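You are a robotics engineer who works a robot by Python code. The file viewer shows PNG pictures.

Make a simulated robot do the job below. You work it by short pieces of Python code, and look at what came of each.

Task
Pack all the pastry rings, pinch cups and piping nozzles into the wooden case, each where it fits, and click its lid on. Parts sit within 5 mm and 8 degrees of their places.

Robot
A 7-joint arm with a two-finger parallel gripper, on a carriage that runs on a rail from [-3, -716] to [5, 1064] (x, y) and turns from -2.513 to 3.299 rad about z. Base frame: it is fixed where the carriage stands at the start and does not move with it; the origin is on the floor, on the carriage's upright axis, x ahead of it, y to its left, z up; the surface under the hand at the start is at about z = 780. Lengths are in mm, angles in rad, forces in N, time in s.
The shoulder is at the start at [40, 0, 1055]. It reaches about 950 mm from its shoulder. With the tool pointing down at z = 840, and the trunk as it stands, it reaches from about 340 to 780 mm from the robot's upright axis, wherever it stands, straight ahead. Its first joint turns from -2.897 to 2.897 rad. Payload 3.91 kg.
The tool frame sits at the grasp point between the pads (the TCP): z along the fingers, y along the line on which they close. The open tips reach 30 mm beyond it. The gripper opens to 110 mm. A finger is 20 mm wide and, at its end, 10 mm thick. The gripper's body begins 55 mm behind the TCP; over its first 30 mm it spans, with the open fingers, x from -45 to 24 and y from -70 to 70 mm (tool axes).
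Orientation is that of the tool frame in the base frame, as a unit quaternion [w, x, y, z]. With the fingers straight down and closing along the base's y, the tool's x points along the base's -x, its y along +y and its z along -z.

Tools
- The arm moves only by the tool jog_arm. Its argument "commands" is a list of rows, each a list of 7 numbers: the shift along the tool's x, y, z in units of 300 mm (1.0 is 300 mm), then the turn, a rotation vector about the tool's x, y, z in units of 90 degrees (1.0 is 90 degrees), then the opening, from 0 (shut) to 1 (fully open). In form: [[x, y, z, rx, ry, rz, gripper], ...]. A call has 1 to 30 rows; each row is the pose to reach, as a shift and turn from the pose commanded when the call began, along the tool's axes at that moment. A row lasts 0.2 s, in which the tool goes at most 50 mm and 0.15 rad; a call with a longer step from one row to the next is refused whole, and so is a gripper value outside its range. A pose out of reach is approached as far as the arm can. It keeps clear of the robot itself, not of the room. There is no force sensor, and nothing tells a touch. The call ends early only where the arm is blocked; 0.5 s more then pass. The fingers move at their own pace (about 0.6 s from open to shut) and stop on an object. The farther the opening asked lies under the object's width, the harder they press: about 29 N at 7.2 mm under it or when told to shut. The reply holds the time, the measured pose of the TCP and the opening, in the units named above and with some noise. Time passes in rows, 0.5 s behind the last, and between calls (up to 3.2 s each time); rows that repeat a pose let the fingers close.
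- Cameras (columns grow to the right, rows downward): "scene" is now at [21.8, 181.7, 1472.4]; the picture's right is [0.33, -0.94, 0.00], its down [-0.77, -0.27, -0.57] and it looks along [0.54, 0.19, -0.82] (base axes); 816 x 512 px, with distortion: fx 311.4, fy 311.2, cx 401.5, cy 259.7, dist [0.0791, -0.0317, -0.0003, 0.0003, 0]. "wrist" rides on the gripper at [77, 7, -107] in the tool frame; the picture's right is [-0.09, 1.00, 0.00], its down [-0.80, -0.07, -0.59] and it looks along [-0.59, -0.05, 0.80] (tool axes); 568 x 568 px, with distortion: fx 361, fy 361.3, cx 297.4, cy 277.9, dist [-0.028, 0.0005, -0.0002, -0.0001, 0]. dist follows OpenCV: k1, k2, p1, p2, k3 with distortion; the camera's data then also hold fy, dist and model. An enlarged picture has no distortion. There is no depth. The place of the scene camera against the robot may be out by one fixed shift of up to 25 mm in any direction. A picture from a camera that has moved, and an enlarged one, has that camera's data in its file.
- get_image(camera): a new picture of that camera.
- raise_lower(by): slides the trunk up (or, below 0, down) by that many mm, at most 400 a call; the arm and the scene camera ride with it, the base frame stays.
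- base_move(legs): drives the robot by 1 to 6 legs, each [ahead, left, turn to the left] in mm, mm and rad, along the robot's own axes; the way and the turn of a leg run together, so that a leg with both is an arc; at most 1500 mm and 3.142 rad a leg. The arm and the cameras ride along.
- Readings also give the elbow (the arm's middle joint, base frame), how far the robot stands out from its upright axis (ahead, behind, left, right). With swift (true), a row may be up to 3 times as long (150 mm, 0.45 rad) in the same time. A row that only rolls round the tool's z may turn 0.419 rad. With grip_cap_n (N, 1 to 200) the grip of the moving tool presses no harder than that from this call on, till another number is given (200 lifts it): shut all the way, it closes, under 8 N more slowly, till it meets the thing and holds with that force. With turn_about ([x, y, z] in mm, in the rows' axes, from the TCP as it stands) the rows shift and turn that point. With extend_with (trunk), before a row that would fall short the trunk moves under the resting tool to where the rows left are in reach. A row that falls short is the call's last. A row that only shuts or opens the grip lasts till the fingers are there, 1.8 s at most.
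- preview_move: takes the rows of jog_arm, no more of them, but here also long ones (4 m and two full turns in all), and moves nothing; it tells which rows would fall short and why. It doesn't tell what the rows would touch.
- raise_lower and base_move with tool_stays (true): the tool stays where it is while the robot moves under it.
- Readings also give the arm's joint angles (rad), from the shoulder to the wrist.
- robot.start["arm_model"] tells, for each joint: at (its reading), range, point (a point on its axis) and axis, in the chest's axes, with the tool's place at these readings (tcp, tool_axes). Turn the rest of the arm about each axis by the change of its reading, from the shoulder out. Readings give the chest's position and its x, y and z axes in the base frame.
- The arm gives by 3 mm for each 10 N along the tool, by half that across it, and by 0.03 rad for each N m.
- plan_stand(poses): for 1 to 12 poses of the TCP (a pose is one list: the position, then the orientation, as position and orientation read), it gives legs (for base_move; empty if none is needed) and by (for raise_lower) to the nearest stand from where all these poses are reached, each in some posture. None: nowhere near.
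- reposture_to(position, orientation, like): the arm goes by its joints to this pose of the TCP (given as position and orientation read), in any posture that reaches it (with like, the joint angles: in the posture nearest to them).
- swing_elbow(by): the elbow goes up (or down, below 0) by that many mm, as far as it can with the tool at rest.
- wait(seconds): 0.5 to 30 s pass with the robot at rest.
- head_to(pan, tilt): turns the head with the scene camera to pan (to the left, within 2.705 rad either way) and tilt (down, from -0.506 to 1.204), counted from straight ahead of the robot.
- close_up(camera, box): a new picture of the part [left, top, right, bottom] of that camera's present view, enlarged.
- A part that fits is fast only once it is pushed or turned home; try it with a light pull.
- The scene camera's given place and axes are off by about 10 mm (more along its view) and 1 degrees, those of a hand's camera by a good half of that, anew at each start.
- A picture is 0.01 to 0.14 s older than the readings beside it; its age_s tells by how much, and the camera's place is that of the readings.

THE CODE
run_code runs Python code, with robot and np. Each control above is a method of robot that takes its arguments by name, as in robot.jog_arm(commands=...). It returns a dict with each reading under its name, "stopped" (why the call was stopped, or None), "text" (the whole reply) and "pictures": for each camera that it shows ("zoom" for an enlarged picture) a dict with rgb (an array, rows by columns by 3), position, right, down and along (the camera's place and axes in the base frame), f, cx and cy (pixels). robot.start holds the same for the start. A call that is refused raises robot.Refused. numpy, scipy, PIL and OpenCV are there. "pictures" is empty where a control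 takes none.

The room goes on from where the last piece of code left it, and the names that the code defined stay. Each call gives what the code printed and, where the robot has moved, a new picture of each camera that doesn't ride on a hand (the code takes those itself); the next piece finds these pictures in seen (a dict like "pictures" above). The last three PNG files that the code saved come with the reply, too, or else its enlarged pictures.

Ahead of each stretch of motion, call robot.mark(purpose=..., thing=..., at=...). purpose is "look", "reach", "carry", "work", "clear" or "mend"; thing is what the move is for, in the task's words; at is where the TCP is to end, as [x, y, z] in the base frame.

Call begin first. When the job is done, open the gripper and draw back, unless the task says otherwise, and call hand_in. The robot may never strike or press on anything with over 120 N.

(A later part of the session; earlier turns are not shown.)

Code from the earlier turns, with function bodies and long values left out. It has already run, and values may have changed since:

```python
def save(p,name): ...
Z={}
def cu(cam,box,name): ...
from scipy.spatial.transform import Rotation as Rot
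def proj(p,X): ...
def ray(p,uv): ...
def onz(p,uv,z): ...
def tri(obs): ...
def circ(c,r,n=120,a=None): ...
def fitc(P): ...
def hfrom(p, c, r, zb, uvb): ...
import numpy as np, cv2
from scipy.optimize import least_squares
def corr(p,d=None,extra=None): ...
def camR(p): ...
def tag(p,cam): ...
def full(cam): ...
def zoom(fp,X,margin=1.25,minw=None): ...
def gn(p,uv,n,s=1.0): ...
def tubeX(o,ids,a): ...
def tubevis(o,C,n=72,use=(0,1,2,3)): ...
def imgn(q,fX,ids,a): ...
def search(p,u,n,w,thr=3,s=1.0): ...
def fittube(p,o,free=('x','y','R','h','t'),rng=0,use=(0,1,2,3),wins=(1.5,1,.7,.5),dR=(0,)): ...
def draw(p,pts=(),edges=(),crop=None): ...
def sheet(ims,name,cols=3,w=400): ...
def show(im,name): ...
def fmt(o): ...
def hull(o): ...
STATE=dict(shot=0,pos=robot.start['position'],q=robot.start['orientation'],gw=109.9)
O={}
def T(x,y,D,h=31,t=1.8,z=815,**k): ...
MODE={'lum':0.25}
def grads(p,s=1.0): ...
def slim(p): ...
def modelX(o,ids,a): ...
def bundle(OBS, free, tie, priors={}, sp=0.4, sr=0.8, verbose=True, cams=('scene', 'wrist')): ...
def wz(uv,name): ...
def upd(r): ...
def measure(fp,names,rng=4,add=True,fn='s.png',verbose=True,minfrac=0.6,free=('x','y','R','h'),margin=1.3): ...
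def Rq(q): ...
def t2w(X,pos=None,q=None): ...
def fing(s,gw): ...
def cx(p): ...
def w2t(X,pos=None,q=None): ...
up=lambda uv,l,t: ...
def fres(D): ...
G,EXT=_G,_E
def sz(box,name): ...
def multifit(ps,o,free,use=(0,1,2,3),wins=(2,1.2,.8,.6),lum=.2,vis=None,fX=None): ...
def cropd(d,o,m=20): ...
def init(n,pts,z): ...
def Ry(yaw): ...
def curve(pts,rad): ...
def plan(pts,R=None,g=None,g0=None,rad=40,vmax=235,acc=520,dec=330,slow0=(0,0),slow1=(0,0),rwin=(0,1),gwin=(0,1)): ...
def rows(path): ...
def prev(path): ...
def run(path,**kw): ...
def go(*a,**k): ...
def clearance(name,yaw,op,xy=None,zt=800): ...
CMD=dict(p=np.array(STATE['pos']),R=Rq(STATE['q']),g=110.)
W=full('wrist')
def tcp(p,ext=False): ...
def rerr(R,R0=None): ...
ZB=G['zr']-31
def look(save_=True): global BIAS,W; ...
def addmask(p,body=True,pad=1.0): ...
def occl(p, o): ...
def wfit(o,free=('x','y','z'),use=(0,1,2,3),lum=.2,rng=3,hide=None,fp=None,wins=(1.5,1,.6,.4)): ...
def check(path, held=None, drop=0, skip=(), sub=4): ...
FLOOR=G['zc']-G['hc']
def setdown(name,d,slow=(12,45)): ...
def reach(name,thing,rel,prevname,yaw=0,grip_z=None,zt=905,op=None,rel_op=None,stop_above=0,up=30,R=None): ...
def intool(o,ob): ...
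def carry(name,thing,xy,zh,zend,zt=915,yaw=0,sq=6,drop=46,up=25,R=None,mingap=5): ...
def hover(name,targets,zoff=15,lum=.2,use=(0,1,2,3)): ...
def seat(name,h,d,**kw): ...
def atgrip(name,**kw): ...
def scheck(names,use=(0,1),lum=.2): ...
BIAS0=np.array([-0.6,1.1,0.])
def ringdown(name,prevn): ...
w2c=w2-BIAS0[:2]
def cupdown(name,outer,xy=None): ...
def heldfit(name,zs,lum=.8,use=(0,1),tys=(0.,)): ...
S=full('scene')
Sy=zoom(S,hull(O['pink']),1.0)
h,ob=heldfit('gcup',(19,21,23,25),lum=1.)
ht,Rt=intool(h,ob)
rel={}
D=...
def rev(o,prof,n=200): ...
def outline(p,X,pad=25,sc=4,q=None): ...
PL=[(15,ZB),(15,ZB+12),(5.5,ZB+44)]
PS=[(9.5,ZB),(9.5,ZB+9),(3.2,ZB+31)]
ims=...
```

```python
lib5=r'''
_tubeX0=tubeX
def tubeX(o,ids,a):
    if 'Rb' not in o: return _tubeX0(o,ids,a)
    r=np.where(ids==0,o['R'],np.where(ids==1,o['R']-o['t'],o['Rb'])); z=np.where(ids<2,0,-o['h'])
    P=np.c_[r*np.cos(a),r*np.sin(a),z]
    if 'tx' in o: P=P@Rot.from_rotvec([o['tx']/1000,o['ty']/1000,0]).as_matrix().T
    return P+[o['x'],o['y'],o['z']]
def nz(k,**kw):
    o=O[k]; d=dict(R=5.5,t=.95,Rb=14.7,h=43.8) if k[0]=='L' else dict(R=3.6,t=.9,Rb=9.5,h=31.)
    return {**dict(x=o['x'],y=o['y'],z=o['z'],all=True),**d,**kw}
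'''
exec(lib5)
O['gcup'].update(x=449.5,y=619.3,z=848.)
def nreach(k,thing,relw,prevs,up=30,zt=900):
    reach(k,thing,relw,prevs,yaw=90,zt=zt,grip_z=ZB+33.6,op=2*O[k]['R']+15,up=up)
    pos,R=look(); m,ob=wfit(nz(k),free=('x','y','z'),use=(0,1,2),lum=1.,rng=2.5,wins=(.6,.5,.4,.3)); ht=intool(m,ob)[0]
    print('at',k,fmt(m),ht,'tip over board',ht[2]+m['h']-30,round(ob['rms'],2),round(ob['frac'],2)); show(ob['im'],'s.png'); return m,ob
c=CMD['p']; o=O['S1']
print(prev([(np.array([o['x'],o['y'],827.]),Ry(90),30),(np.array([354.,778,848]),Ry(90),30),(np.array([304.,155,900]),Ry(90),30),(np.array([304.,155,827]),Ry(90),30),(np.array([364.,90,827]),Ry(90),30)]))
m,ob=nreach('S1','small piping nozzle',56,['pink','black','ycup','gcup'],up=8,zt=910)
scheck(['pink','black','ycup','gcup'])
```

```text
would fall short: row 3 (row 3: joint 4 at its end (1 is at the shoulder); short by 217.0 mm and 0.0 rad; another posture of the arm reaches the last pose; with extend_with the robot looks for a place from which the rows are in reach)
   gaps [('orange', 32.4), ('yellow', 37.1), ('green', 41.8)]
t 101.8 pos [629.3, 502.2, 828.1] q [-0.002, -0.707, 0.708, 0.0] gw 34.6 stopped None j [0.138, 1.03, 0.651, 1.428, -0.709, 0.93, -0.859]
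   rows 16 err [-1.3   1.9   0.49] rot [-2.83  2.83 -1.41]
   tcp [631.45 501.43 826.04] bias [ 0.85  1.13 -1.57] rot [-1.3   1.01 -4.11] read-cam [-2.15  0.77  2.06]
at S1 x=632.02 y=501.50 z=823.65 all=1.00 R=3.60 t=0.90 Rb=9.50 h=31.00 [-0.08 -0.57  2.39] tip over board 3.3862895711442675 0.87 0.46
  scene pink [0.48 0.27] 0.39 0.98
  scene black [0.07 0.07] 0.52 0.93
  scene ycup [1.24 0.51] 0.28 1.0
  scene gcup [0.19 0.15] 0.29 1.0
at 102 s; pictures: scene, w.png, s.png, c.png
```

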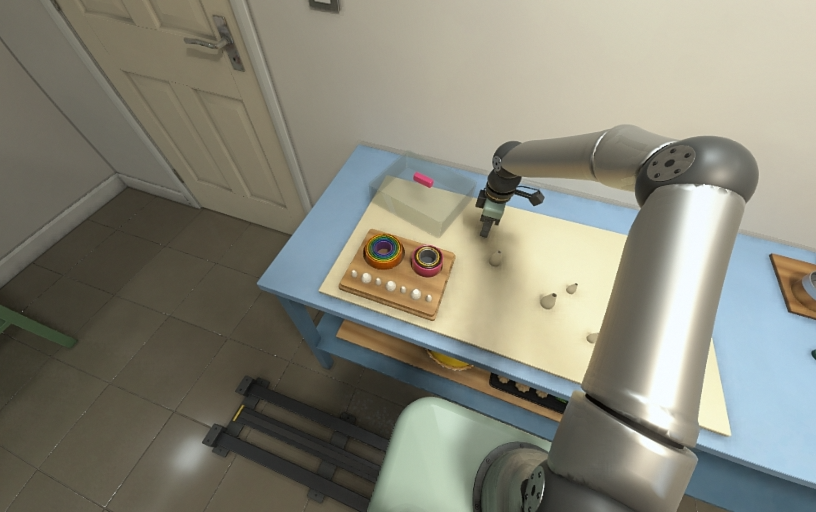

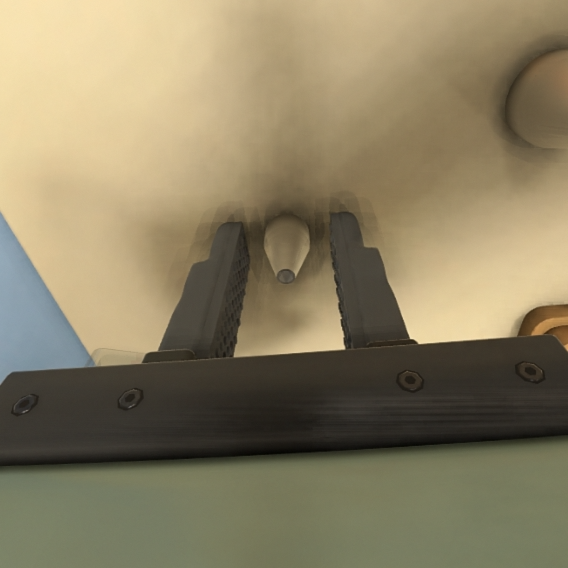

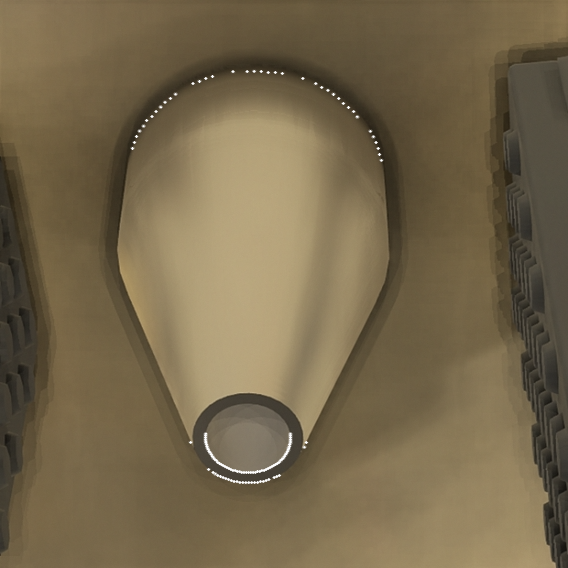

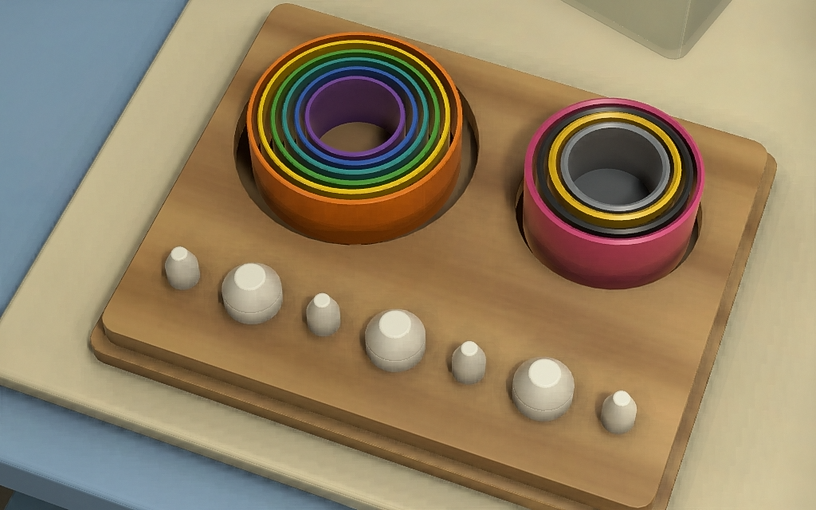

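```python
PG={}; ims=[]
for i in range(1,8):
    k='P%d'%i; o=O[k]; g=dict(x=o['x'],y=o['y'],z=832.4,h=17.3,t=0.,all=True,**(dict(R=3.2,Rb=7.3) if i%2 else dict(R=6.8,Rb=12.6)))
    g,D=multifit([Z['a'],Z['case1']],g,('x','y','z','R'),use=(0,),lum=1.,wins=(1,.7,.5)); g['h']=g['z']-G['zc']
    g,D2=multifit([Z['a'],Z['case1']],g,('Rb',),use=(2,),lum=.3,wins=(1.5,1,.7))
    PG[k]=g; print(k,fmt(g),[round(d['rms'],2) for d in D+D2]); d=D[1]; d['e']=np.r_[d['e'],D2[1]['e']][::3]; ims.append(cropd(d,g,12))
sheet(ims,'n.png',cols=7,w=220)
for j,R_,Rb_ in((1,0,0),):
    xs=np.polyfit(range(7),[PG['P%d'%i]['x'] for i in range(1,8)],1); ys=np.polyfit(range(7),[PG['P%d'%i]['y'] for i in range(1,8)],1); print(xs,ys)
_run0=run
def run(path,**kw):
    t=prev(path)
    if 'every row is in reach' not in t: print(t); raise RuntimeError('reach')
    return _run0(path,**kw)
def ncarry(k,pk,thing,via=(),zt=905):
    g=PG[pk]; xy=np.array([g['x'],g['y']])-BIAS0[:2]; robot.mark(purpose='carry',thing=thing,at=[g['x'],g['y'],G['zc']+33.6])
    c=CMD['p']; zh=g['z']+33.6+9; up=20
    path=plan([[c[0],c[1],zt]]+[[v[0],v[1],zt] for v in via]+[[xy[0],xy[1],zt],[xy[0],xy[1],zh]],R=Ry(90),g0=2*O[k]['R']-6,rad=[(zt-c[2]-up,50)]+[150]*len(via)+[(45,zt-zh-2)],slow0=(8,90))
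    if check(path,k,33.6)<5: raise RuntimeError('gap')
    run(path)
ncarry('S1','P1','small piping nozzle',zt=912)
pos,R=look()
```

```text
P1 x=353.75 y=777.50 z=833.09 h=17.96 t=0.00 all=1.00 R=3.41 Rb=6.62 [np.float64(0.24), np.float64(0.22), np.float64(0.24), np.float64(0.21)]
P2 x=353.59 y=745.39 z=833.23 h=18.10 t=0.00 all=1.00 R=6.54 Rb=12.03 [np.float64(0.27), np.float64(0.31), np.float64(0.3), np.float64(0.23)]
P3 x=353.47 y=713.51 z=833.10 h=17.97 t=0.00 all=1.00 R=3.38 Rb=6.62 [np.float64(0.2), np.float64(0.27), np.float64(0.27), np.float64(0.17)]
P4 x=353.50 y=681.66 z=832.92 h=17.79 t=0.00 all=1.00 R=6.49 Rb=12.24 [np.float64(0.36), np.float64(0.44), np.float64(0.29), np.float64(0.18)]
P5 x=353.28 y=649.71 z=832.86 h=17.73 t=0.00 all=1.00 R=3.36 Rb=6.75 [np.float64(0.29), np.float64(0.28), np.float64(0.23), np.float64(0.23)]
P6 x=353.25 y=617.77 z=832.76 h=17.64 t=0.00 all=1.00 R=6.44 Rb=12.26 [np.float64(0.38), np.float64(0.39), np.float64(0.3), np.float64(0.22)]
P7 x=352.91 y=585.63 z=832.92 h=17.79 t=0.00 all=1.00 R=3.38 Rb=6.64 [np.float64(0.22), np.float64(0.32), np.float64(0.22), np.float64(0.18)]
[ -0.12 353.76] [-31.95 777.45]
   gaps [('P1', 9.6), ('P2', 11.9), ('Q0', 24.9)]
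t 105.3 pos [352.9, 778.1, 876.8] q [-0.001, -0.707, 0.708, 0.002] gw 18.8 stopped None j [-0.449, 0.796, 0.688, 1.751, -0.651, 0.836, -0.129]
   rows 14 err [-1.45  1.7   1.11] rot [ 1.41  4.24 -1.41]
   tcp [355.24 776.53 875.9 ] bias [0.89 0.13 0.21] rot [ 5.09  4.71 -2.6 ] read-cam [-2.34  1.57  0.9 ]
at 105 s; pictures: scene, n.png, w.png
```

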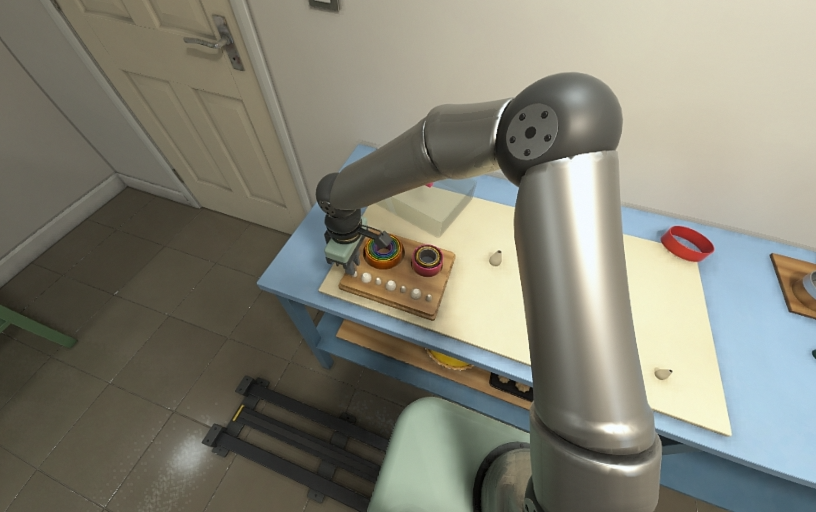

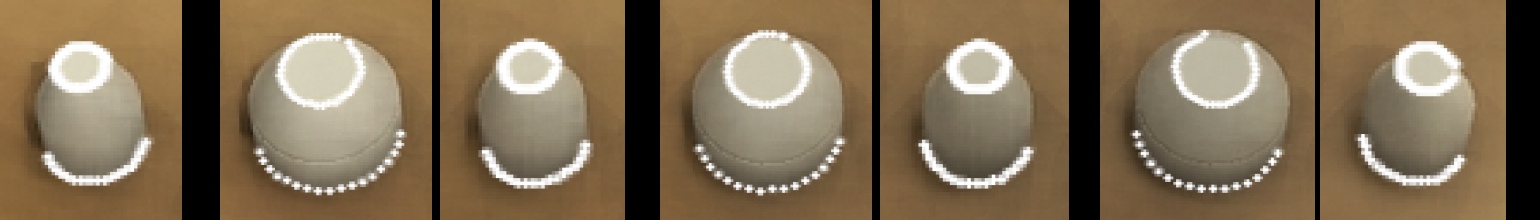

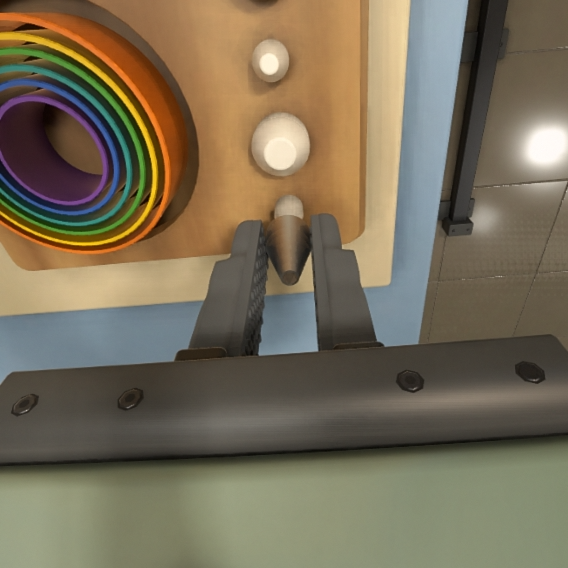

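```python
for i in range(1,8):
    PG['P%d'%i].update(x=353.76-.12*(i-1),y=777.45-31.95*(i-1),z=833.,h=17.85,**(dict(R=3.38,Rb=6.65) if i%2 else dict(R=6.5,Rb=12.2)))
NS={'S':dict(R=3.6,t=.9,Rb=9.5,h=31.),'L':dict(R=5.5,t=.95,Rb=14.7,h=43.8)}
def pegfit(ks,hide=None):
    X=np.concatenate([hull(PG[k]) for k in ks]); p=addmask(zoom(W,X,1.15)); q=corr(p)
    if hide is not None:
        a=np.linspace(0,6.28,40); u=proj(q,np.r_[tubeX(dict(hide,Rb=hide['Rb']+.7),np.full(40,2),a),tubeX(hide,np.full(40,0),a)]); M=p['mask'].astype('uint8'); cv2.fillConvexPoly(M,cv2.convexHull(u.astype(np.int32)),1); p['mask']=M>0
    t=np.zeros(3); sh=lambda g,t:dict(g,x=g['x']+t[0],y=g['y']+t[1],z=g['z']+t[2]); ppm=q['f']/np.linalg.norm(X.mean(0)-q['position'])
    for w in(2.5,1.5,1,.6,.4):
        D=[]
        for k in ks:
            g=sh(PG[k],t)
            for use,lum in(((0,),1.),((2,),.4)):
                MODE['lum']=lum; ids,a=tubevis(g,q['position'],60,use)
                if len(ids)<3: continue
                u,n=imgn(q,lambda i,a:tubeX(g,i,a),ids,a); e,ok=search(p,u,n,w*ppm,thr=1.5)
                if ok.sum()>3: D.append((k,ids[ok],a[ok],n[ok],e[ok]))
        f=lambda t:np.concatenate([((proj(q,tubeX(sh(PG[k],t),ids,a))-e)*n).sum(1) for k,ids,a,n,e in D]+[t*[.1,.1,1.5]])
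        s=least_squares(f,t,loss='cauchy',f_scale=max(.3*w*ppm,.5)); t=s.x
    MODE['lum']=.2; slim(p); print('   pegs shift',t,'rms',round(float(np.sqrt(np.median(s.fun**2))),2),'n',len(s.fun))
    return t,dict(p=p,im=draw(p,edges=[d[4] for d in D]))
def nheld(k):
    pos,R=tcp(W); g=dict(x=pos[0],y=pos[1],z=pos[2]-33.5+NS[k[0]]['h'],all=True,**NS[k[0]])
    p=addmask(zoom(W,hull(g),1.3),pad=.3); res=[]
    p['mask']&=False
    for dz in(-2,0,2):
        MODE['lum']=1.
        o,ob=fittube(p,dict(g,z=g['z']+dz),free=('x','y'),rng=2.5,use=(0,1,2),wins=(.5,)); o,ob=fittube(p,o,free=('x','y','z'),use=(0,1,2),wins=(.5,.4,.3,.25)); res.append((ob['frac'],o,ob))
    res.sort(key=lambda r:-r[0]); f,o,ob=res[0]; MODE['lum']=.2; slim(p); ob['im']=draw(p,edges=[ob['e']])
    print('   held',[(round(f,2),intool(a,b)[0].round(2).tolist()) for f,a,b in res]); return o,ob
def nhover(k,pk,ks):
    h,ob=nheld(k); ht,Rt=intool(h,ob); t,ob2=pegfit(ks,hide=h); g=PG[pk]
    tt,Rt=intool(dict(x=g['x']+t[0],y=g['y']+t[1],z=g['z']-g['h']+t[2]),ob2); r=Rt@(tt-ht-[0,0,h['h']]); print('   base to seat',r,'tips to case',tt[2]-30)
    sheet([ob['im'],ob2['im']],'s.png',cols=2,w=568); return h,ht,r,tt[2]-30
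h,ht,r,tipgap=nhover('S1','P1',['P1','P2','P3'])
```

```text
held [(np.float64(0.82), [-3.66, 0.44, 6.11]), (np.float64(0.82), [-3.63, 0.45, 6.08]), (np.float64(0.82), [-3.63, 0.45, 6.08])]
   pegs shift [ 1.45 -0.47  0.01] rms 0.16 n 166
   base to seat [  0.58  -3.39 -23.65] tips to case 30.742461093850395
at 105 s; pictures: s.png
```

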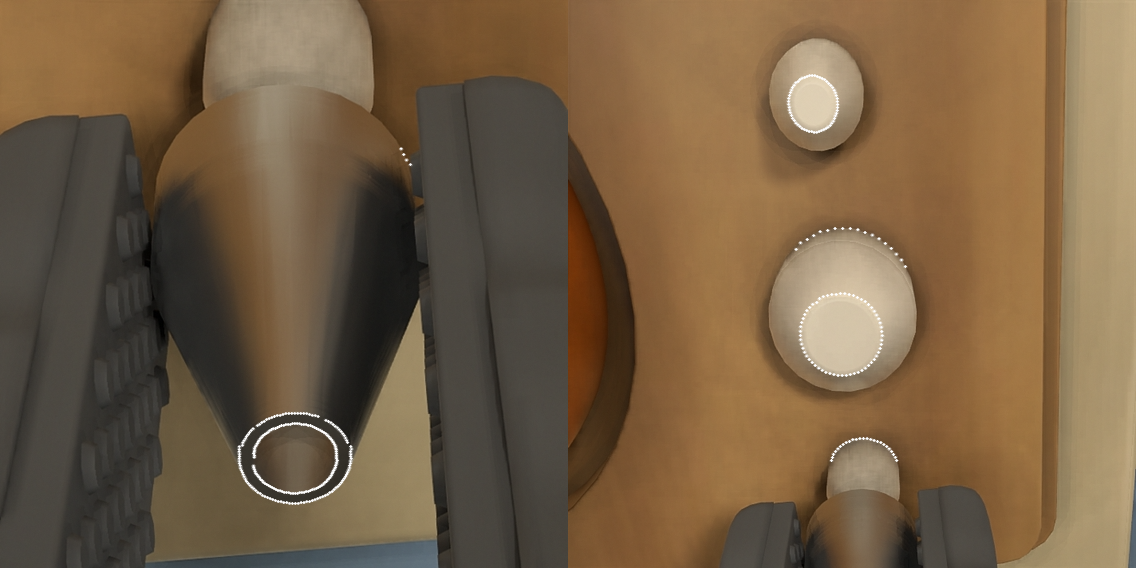

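```python
def nfit(p,g,free=('x','y','z'),zs=1.0,wins=(2,1.2,.7,.4,.3)):
    q=corr(p); o=dict(g); C=q['position']; ppm=q['f']/np.linalg.norm(np.array([o['x'],o['y'],o['z']])-C)
    MODE['lum']=1.
    o,_=fittube(p,o,free=('x','y'),rng=3,use=(0,1),wins=(.35,.3)); z0=g['z']
    for w in wins:
        ids,a=tubevis(o,C,90,(0,1,2)); u,n=imgn(q,lambda i,a:tubeX(o,i,a),ids,a); E=[]
        t=ids<2; e1,k1=search(p,u[t],n[t],.35*ppm,thr=1.)
        b=~t; d=C-tubeX(o,ids,a); d/=np.linalg.norm(d,axis=1)[:,None]; b&=(np.cos(a)*d[:,0]+np.sin(a)*d[:,1])>.25
        e2,k2=search(p,u[b],n[b],w*ppm,thr=1.,s=1.5)
        I=np.r_[ids[t][k1],ids[b][k2]];A=np.r_[a[t][k1],a[b][k2]];N=np.r_[n[t][k1],n[b][k2]];E=np.r_[e1[k1],e2[k2]]
        fr=tuple(free)+('R','t'); x0=np.array([o[k] for k in fr],float)
        def f(x):
            oo={**o,**dict(zip(fr,x))}; r=((proj(q,tubeX(oo,I,A))-E)*N).sum(1); r=r/np.sqrt(1+np.abs(r)/max(.3*w*ppm,1))
            return np.r_[r,(oo['z']-z0)/zs*2]
        s=least_squares(f,x0); o.update(zip(fr,s.x))
    MODE['lum']=.2; slim(p); r=s.fun[:-1]
    return o,dict(p=p,im=draw(p,edges=[E]),rms=np.sqrt(np.mean(r**2)),nb=int((np.abs(r[I==2])<1.5).sum()))
p0=ob['p']; p0.pop('mask',None)
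o,ob0=nfit(p0,m,zs=5); print('before',intool(o,ob0)[0],fmt(o),ob0['rms'],ob0['nb'])
def nheld(k,zt):
    pos,R=tcp(W); g=dict(x=pos[0],y=pos[1],z=pos[2]-zt,all=True,**NS[k[0]]); p=zoom(W,hull(g),1.3)
    o,ob=nfit(p,g,zs=3); print('   held',intool(o,ob)[0],'R',round(o['R'],2),'rms',round(ob['rms'],2),'base pts',ob['nb']); return o,ob
h,ob1=nheld('S1',2.4)
sheet([ob0['im'],ob1['im']],'s.png',cols=2,w=568)
```

```text
before [ 0.29 -0.52  1.74] x=631.97 y=501.13 z=824.30 all=1.00 R=3.39 t=0.78 Rb=9.50 h=31.00 0.25756289575810554 26
   held [0.6  0.96 0.26] R 3.39 rms 0.59 base pts 9
at 105 s; pictures: s.png
```

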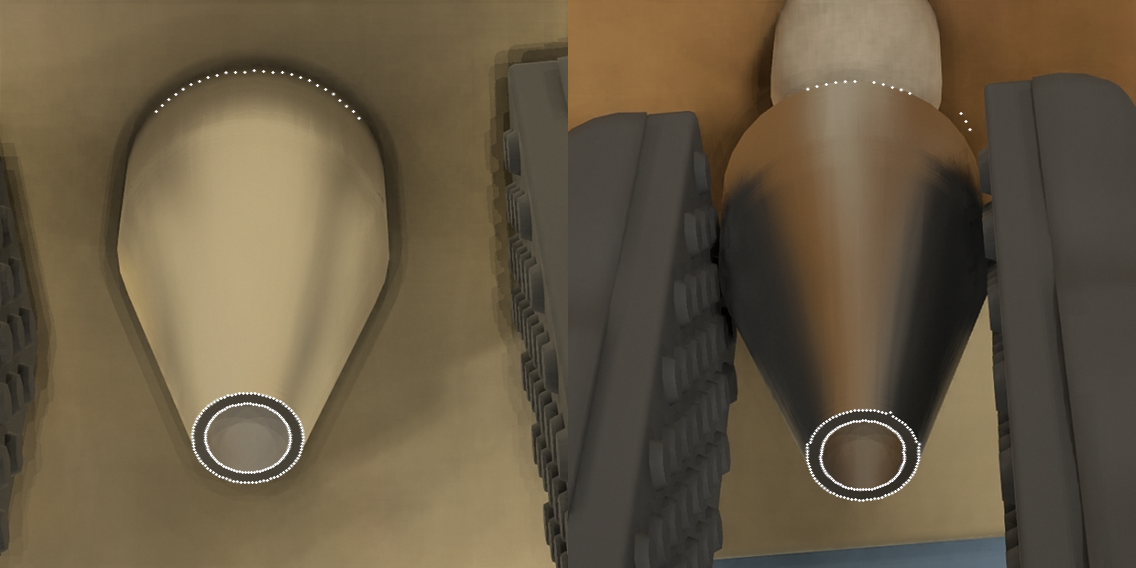

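```python
NS['S'].update(R=3.39,t=.78)
def nheld(k,zt):
    pos,R=tcp(W); g=dict(x=pos[0],y=pos[1],z=pos[2]-zt,all=True,tx=0.,ty=0.,**NS[k[0]]); p=zoom(W,hull(g),1.3)
    MODE['lum']=1.; g,_=fittube(p,g,free=('x','y'),rng=3,use=(0,1),wins=(.35,.3))
    g['ty']=float((g['x']-pos[0])/(g['h']-5)*1000)
    o,ob=nfit(p,g,free=('x','y','z','ty'),zs=1.5,wins=(1.2,.8,.5,.4,.3))
    B=tubeX(dict(o,Rb=0.),np.array([2]),np.array([0.]))[0]; bt=intool(dict(x=B[0],y=B[1],z=B[2]),ob)[0]
    print('   held tip',intool(o,ob)[0],'base',bt,'ty',round(o['ty']),'R',round(o['R'],2),'rms',round(ob['rms'],2),'base pts',ob['nb']); return o,ob,bt
def nhover(k,pk,ks,zt):
    h,ob,bt=nheld(k,zt); t,ob2=pegfit(ks,hide=h); g=PG[pk]
    tt,Rt=intool(dict(x=g['x']+t[0],y=g['y']+t[1],z=g['z']-g['h']+t[2]),ob2); r=Rt@(tt-bt); print('   base to seat',r,'tips to case',round(tt[2]-30,2))
    sheet([ob['im'],ob2['im']],'s.png',cols=2,w=568); return h,bt,r,tt[2]-30
h,bt,r,tipgap=nhover('S1','P1',['P1','P2','P3'],1.8)
```

```text
held tip [0.68 0.98 0.15] base [ 0.83 -0.1  31.13] ty -30 R 3.38 rms 0.37 base pts 25
   pegs shift [ 1.45 -0.47  0.01] rms 0.17 n 166
   base to seat [  0.02   1.13 -29.6 ] tips to case 30.74
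at 105 s; pictures: s.png
```

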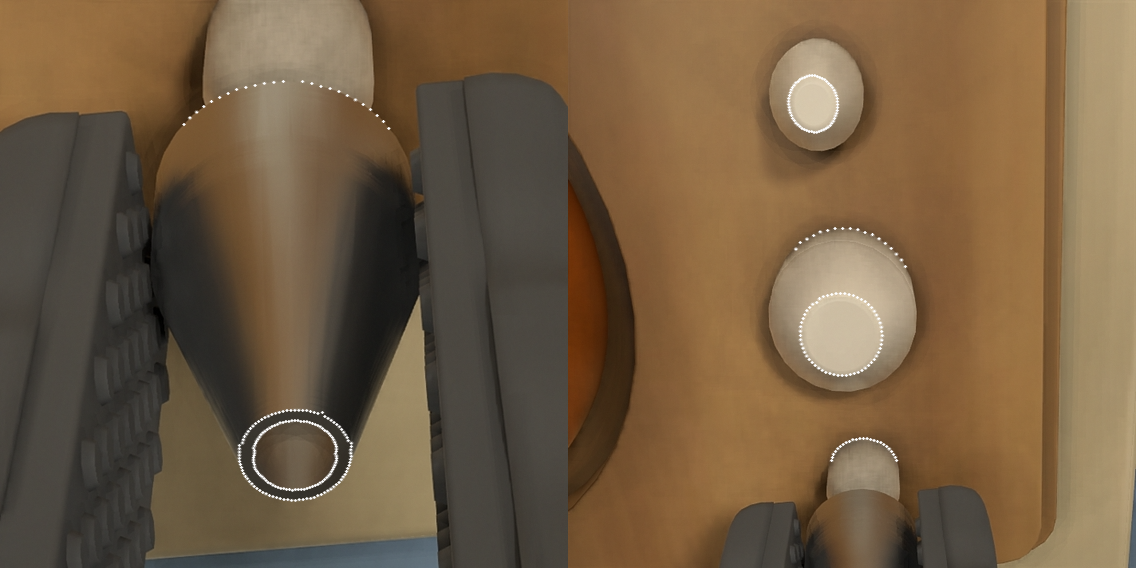

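```python
def nseat(k,pk,d,zt,ks):
    setdown(k,np.array(d,float),slow=(22,45)); look(); h,ob,bt=nheld(k,zt)
    g=PG[pk]; 
    if ks:
        t,ob2=pegfit(ks,hide=h); tt,Rt=intool(dict(x=g['x']+t[0],y=g['y']+t[1],z=g['z']-g['h']+t[2]),ob2); print('   base to seat',Rt@(tt-bt),'tips to case',round(tt[2]-30,2)); sheet([ob['im'],ob2['im']],'s.png',cols=2,w=568)
    else: show(ob['im'],'s.png')
    O[k].update(x=g['x'],y=g['y'],z=G['zc']+NS[k[0]]['h']); return bt
nseat('S1','P1',[0,.7,-28.8],1.,['P2','P3'])
```

```text
t 106.4 pos [353.5, 778.4, 849.0] q [-0.001, -0.707, 0.708, 0.002] gw 18.6 stopped None j [-0.473, 0.84, 0.651, 1.751, -0.681, 0.791, -0.108]
   rows 4 err [-0.85  1.3   2.11] rot [ 1.41  4.24 -1.41]
   tcp [355.13 777.17 848.3 ] bias [0.78 0.07 1.42] rot [ 3.73  3.9  -3.94] read-cam [-1.63  1.23  0.7 ]
   held tip [-0.04  0.64  0.99] base [ 0.07 -0.22 31.98] ty -24 R 3.41 rms 0.41 base pts 26
   pegs shift [ 1.32 -0.41 -0.4 ] rms 0.29 n 142
   base to seat [-0.15 -0.18 -1.58] tips to case 3.55
at 106 s; pictures: scene, w.png, s.png
```

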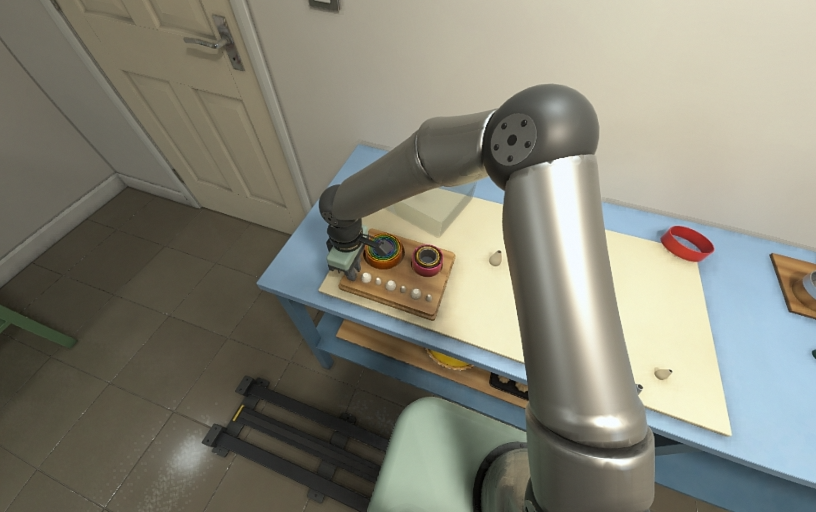

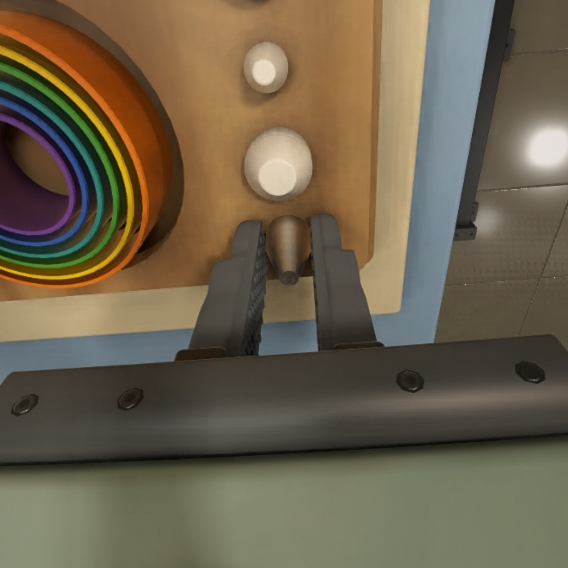

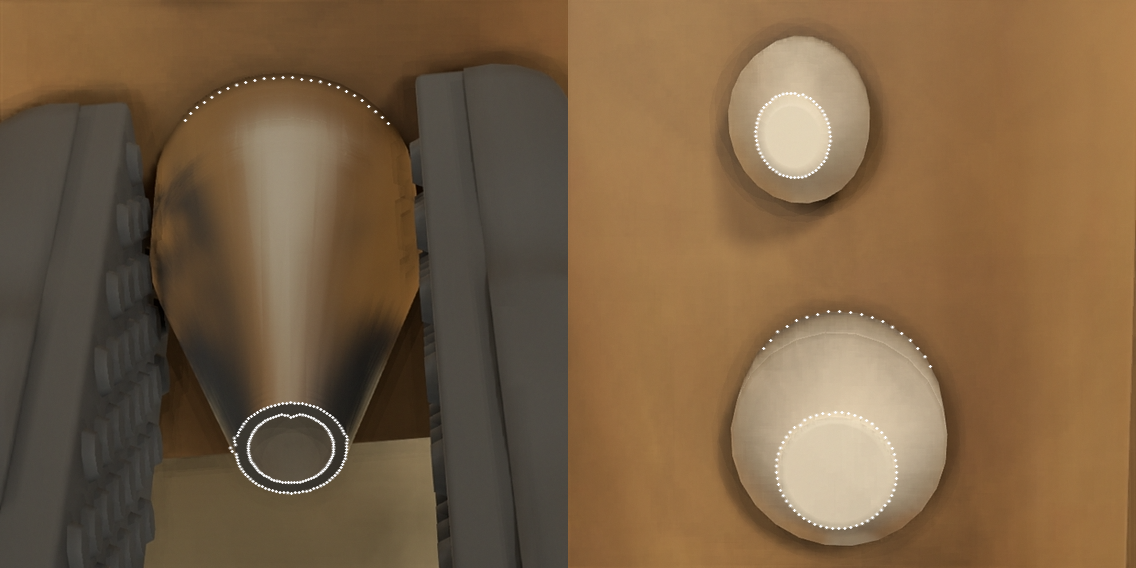

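```python
def nreach(k,thing,relw,prevs,up=35,zt=905,via=()):
    o=O[k]; tg=np.array([o['x'],o['y'],ZB+33.2])-BIAS0; robot.mark(purpose='reach',thing=thing,at=[o['x'],o['y'],ZB+33.2]); c=CMD['p']; dn=o['z']-ZB+3
    path=plan([[c[0],c[1],zt]]+[[v[0],v[1],zt] for v in via]+[[tg[0],tg[1],zt],tg],R=Ry(90),g0=relw,g=2*o['R']+15,rad=[(max(zt-c[2]-up,5),50)]+[150]*len(via)+[(50,zt-tg[2]-dn)],gwin=(up+10,-dn-30),slow0=(10,90),slow1=(15,80))
    if check(path,skip=(k,)+tuple(prevs))<4: raise RuntimeError('gap')
    run(path); pos,R=look(); g=dict(x=o['x'],y=o['y'],z=ZB+NS[k[0]]['h'],all=True,**NS[k[0]]); g['z']+=pos[2]-CMD['p'][2]
    m,ob=nfit(zoom(W,hull(g),1.3),g,zs=2); ht=intool(m,ob)[0]
    print('at',k,fmt(m),ht,'tips over board',round(ht[2]+m['h']-30,2),round(ob['rms'],2),ob['nb']); show(ob['im'],'s.png'); return m,ht
def ncheck(pairs):
    S=full('scene'); p=zoom(S,np.r_[hull(O['W1']),hull(O['W2']),[[340,800,850],[340,570,810]]],1.0); im=p['rgb'].astype('uint8').copy()
    for k,pk in pairs:
        g=dict(x=PG[pk]['x'],y=PG[pk]['y'],z=G['zc']+NS[k[0]]['h'],all=True,**NS[k[0]]); MODE['lum']=1.
        o,ob=fittube(p,g,free=('x','y'),rng=3,use=(0,1),wins=(.6,.5)); print('  scene tip',k,np.array([o['x']-g['x'],o['y']-g['y']]),round(ob['frac'],2))
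    MODE['lum']=.2; slim(p); show(im,'c.png')
DONE=[('S1','P1')]
m,ht=nreach('L1','large piping nozzle',31,['S1','P1']); ncheck(DONE)
```

```text
gaps [('P2', 8.9), ('orange', 23.4), ('gcup', 27.0)]
t 110.1 pos [532.0, 455.5, 828.1] q [-0.002, 0.708, -0.707, -0.002] gw 44.2 stopped None j [0.257, 0.824, 0.621, 1.862, -0.719, 0.696, -0.784]
   rows 15 err [0.1  0.7  0.89] rot [ 5.65 -0.    1.41]
   tcp [533.13 453.57 825.44] bias [ 1.23 -1.23 -1.77] rot [8.11 3.83 0.05] read-cam [-1.13  1.93  2.66]
at L1 x=533.66 y=454.53 z=835.38 all=1.00 R=5.37 t=0.78 Rb=14.70 h=43.80 [-1.05 -0.49 -9.93] tips over board 3.87 0.39 24
  scene tip S1 [0.68 1.08] 0.54
at 110 s; pictures: scene, w.png, s.png, c.png
```

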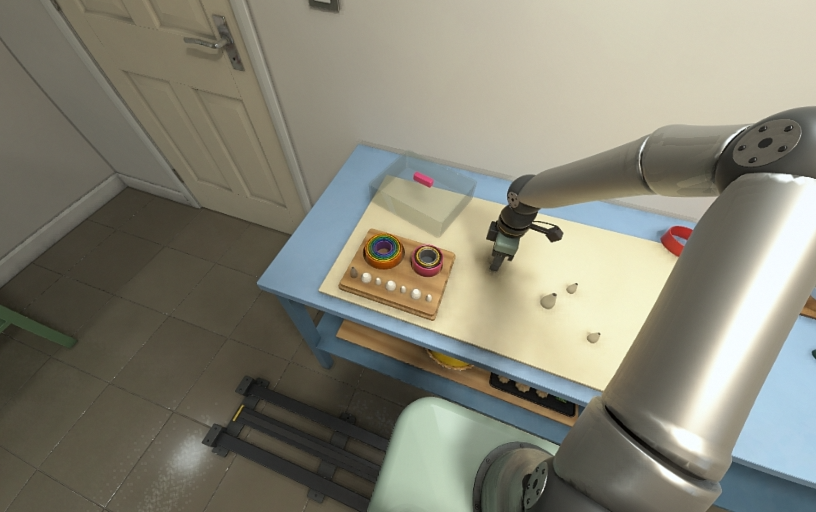

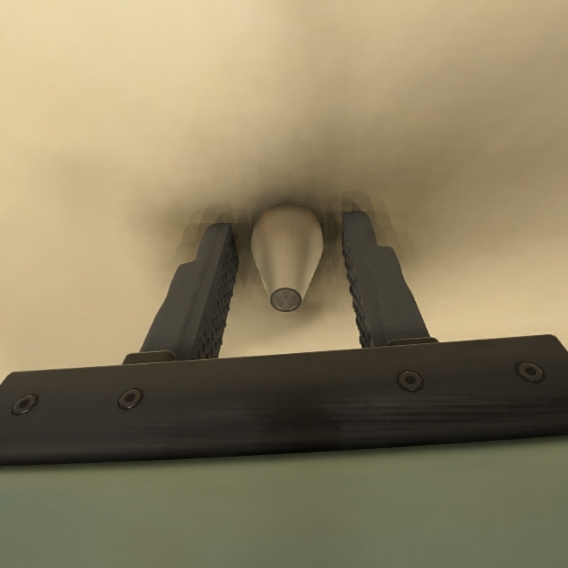

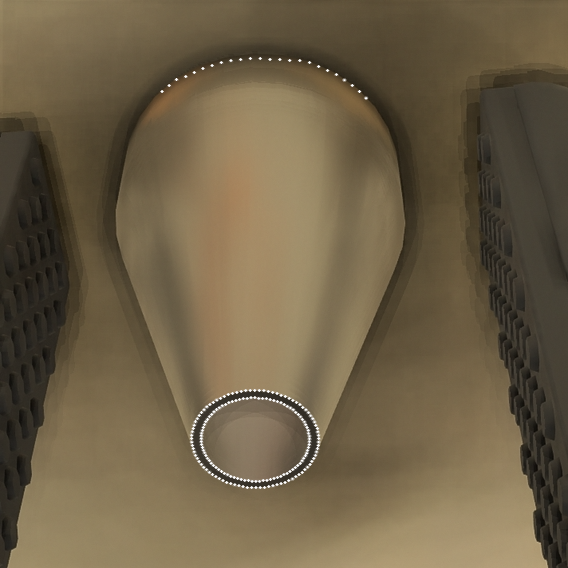

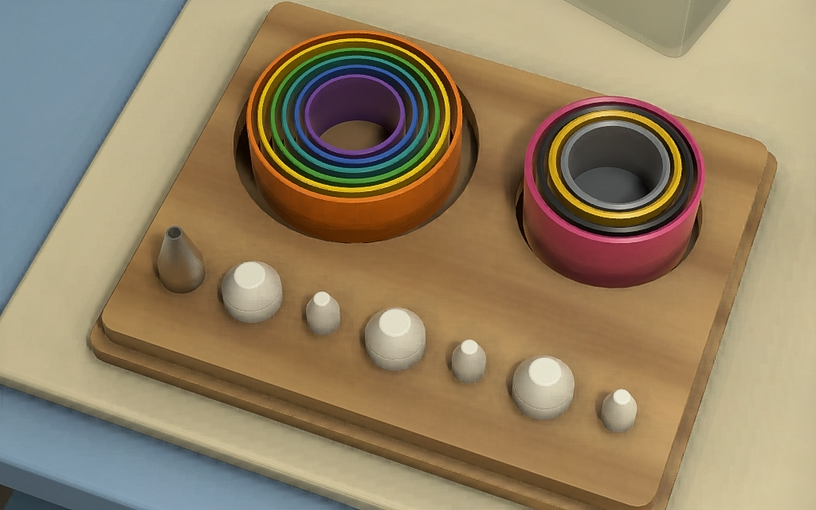

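```python
NS['L'].update(R=5.37,t=.78)
ncarry('L1','P2','large piping nozzle',zt=905)
look(); h,bt,r,tipgap=nhover('L1','P2',['P2','P3','P4'],ht[2])
```

```text
gaps [('S1', 8.6), ('P2', 9.5), ('P3', 12.1)]
t 113.3 pos [354.9, 746.5, 876.6] q [-0.001, 0.708, -0.706, 0.0] gw 29.2 stopped None j [-0.38, 0.754, 0.7, 1.845, -0.663, 0.792, -0.14]
   rows 13 err [0.66 2.1  1.  ] rot [ 1.41 -1.41  2.83]
   tcp [355.8  745.01 875.32] bias [ 1.56  0.61 -0.28] rot [ 3.89  3.17 -1.23] read-cam [-0.9   1.49  1.28]
   held tip [ -0.08   0.58 -11.17] base [ 0.09 -0.01 32.62] ty -10 R 5.31 rms 0.37 base pts 23
   pegs shift [ 1.34  0.14 -0.32] rms 0.25 n 167
   base to seat [ -0.73   0.6  -27.87] tips to case 30.5
at 113 s; pictures: scene, w.png, s.png
```

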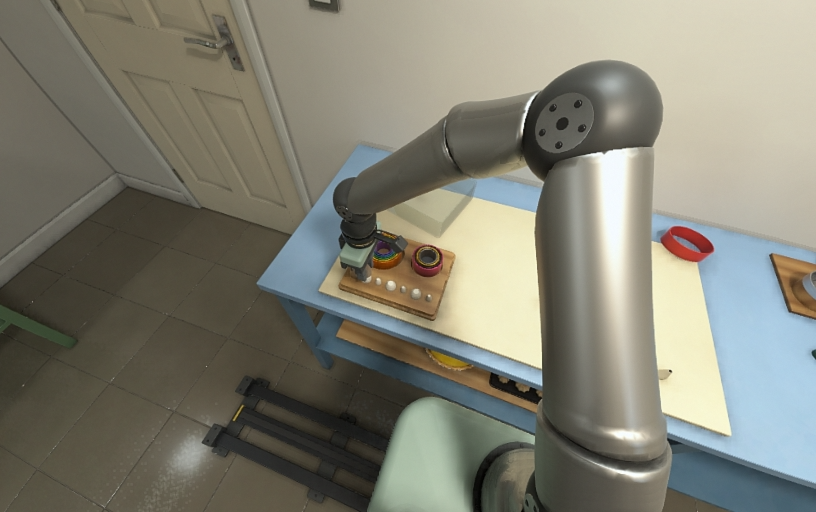

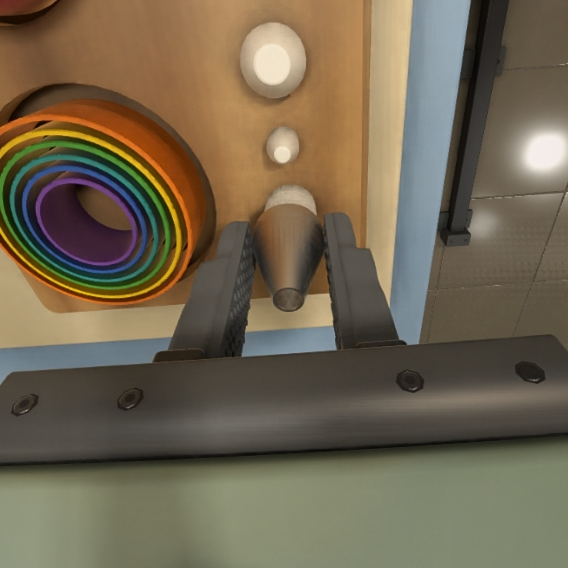

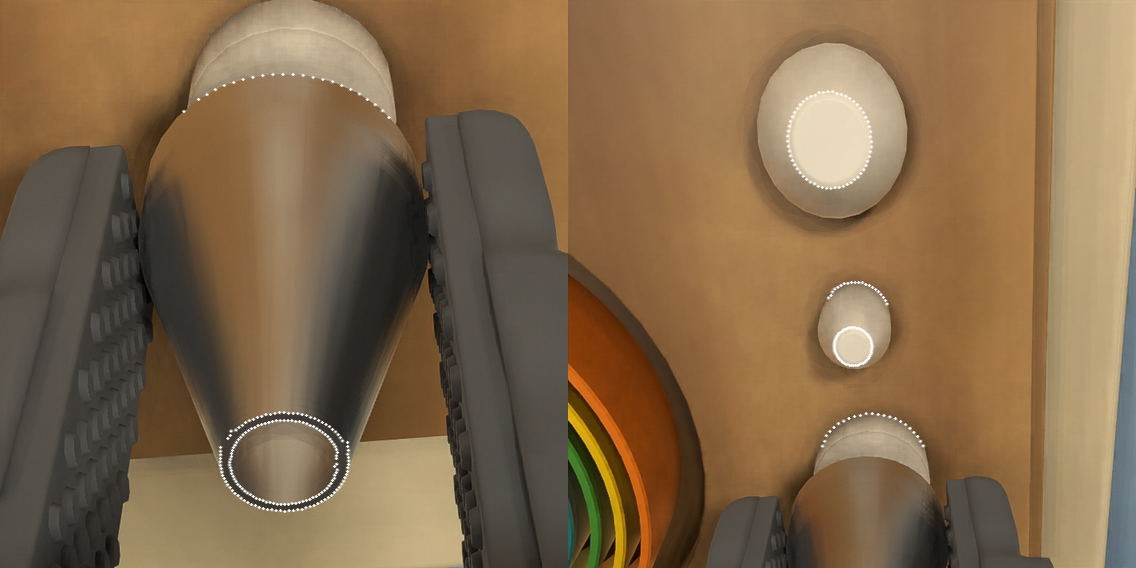

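```python
def nfinish(k,pk,ks):
    assert np.abs(r[:2]).max()<3 and 25<tipgap<36
    d=[r[0],r[1]*.7,max(r[2]+.3,-tipgap+1.5)]; b0=bt.copy(); z0=CMD['p'][2]
    b=nseat(k,pk,d,b0[2]-NS[k[0]]['h'],ks); assert abs(b[2]-b0[2])<2.5 and abs(STATE['err'][2])<3.5
    DONE.append((k,pk))
nfinish('L1','P2',['P3','P4'])
m,ht=nreach('S2','small piping nozzle',41,['L1','P2'],up=45,zt=910); ncheck(DONE)
```

```text
t 114.6 pos [354.2, 746.2, 848.9] q [-0.001, 0.708, -0.706, 0.0] gw 29.2 stopped None j [-0.41, 0.796, 0.66, 1.85, -0.698, 0.744, -0.113]
   rows 4 err [0.69 1.38 0.87] rot [ 1.41 -1.41  2.83]
   tcp [353.58 745.85 848.66] bias [0.07 1.03 0.64] rot [3.15 3.74 2.18] read-cam [0.62 0.35 0.24]
   held tip [  0.19   0.57 -11.52] base [ 0.33 -0.03 32.28] ty -10 R 5.3 rms 0.31 base pts 23
   pegs shift [ 0.3   0.67 -0.62] rms 0.42 n 146
   base to seat [ 0.45  0.55 -1.85] tips to case 4.13
   gaps [('orange', 11.6), ('yellow', 16.7), ('P3', 16.9)]
t 118.7 pos [511.2, 268.8, 828.7] q [0.002, 0.709, -0.705, 0.0] gw 34.2 stopped None j [0.654, 0.784, 0.623, 1.957, -0.756, 0.651, -1.117]
   rows 18 err [0.4  1.8  1.49] rot [-2.83  2.83  5.66]
   tcp [512.96 267.02 826.15] bias [ 2.16  0.02 -1.06] rot [-0.98  3.48  4.09] read-cam [-1.76  1.78  2.55]
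at S2 x=512.30 y=265.87 z=825.82 all=1.00 R=3.35 t=0.77 Rb=9.50 h=31.00 [1.15 0.67 0.33] tips over board 1.33 0.49 16
  scene tip S1 [0.64 1.06] 0.52
  scene tip L1 [-0.33  0.78] 0.6
at 119 s; pictures: scene, w.png, s.png, c.png
```

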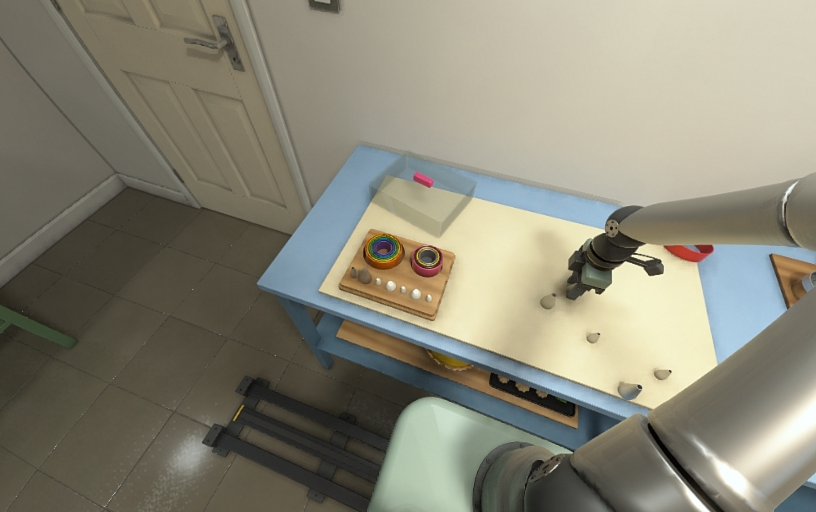

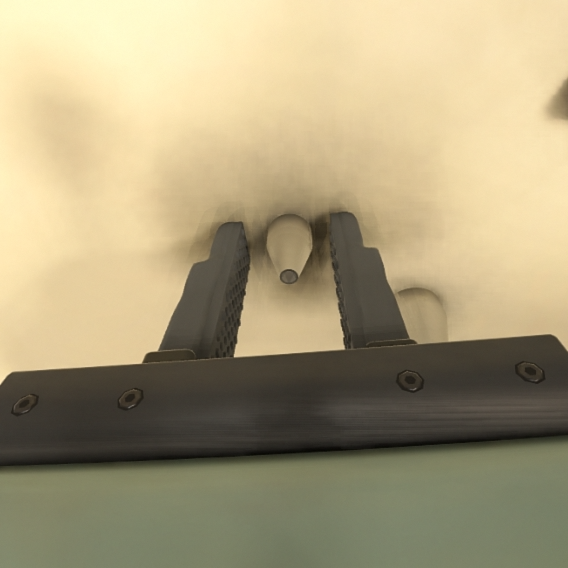

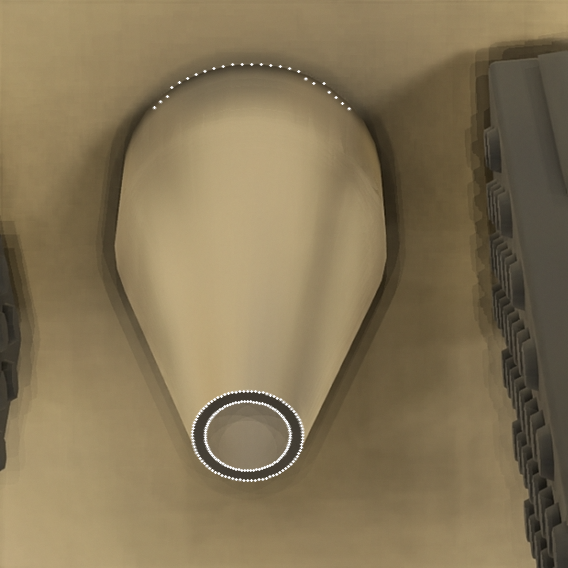

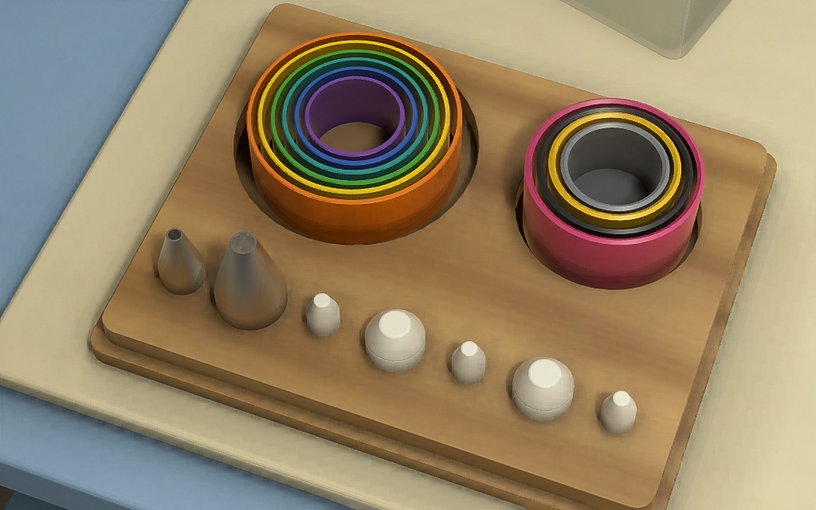

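```python
ncarry('S2','P3','small piping nozzle',zt=905)
look(); h,bt,r,tipgap=nhover('S2','P3',['P3','P4','P5'],1.5)
```

```text
gaps [('L1', 8.6), ('P3', 9.5), ('P4', 11.9)]
t 122.5 pos [354.4, 713.0, 876.5] q [-0.001, -0.705, 0.709, 0.0] gw 18.8 stopped None j [-0.318, 0.71, 0.707, 1.932, -0.668, 0.754, -0.152]
   rows 16 err [0.28 0.55 0.9 ] rot [-1.41  1.41 -5.66]
   tcp [356.11 712.2  874.36] bias [ 1.99 -0.25 -1.24] rot [-3.38  3.85 -5.03] read-cam [-1.71  0.8   2.14]
   held tip [ 1.78 -0.84 -1.5 ] base [ 1.68  0.55 29.47] ty 49 R 3.34 rms 0.34 base pts 25
   pegs shift [ 1.56 -0.8  -1.49] rms 0.2 n 167
   base to seat [ -0.37   2.33 -31.25] tips to case 30.7
at 123 s; pictures: scene, w.png, s.png
```

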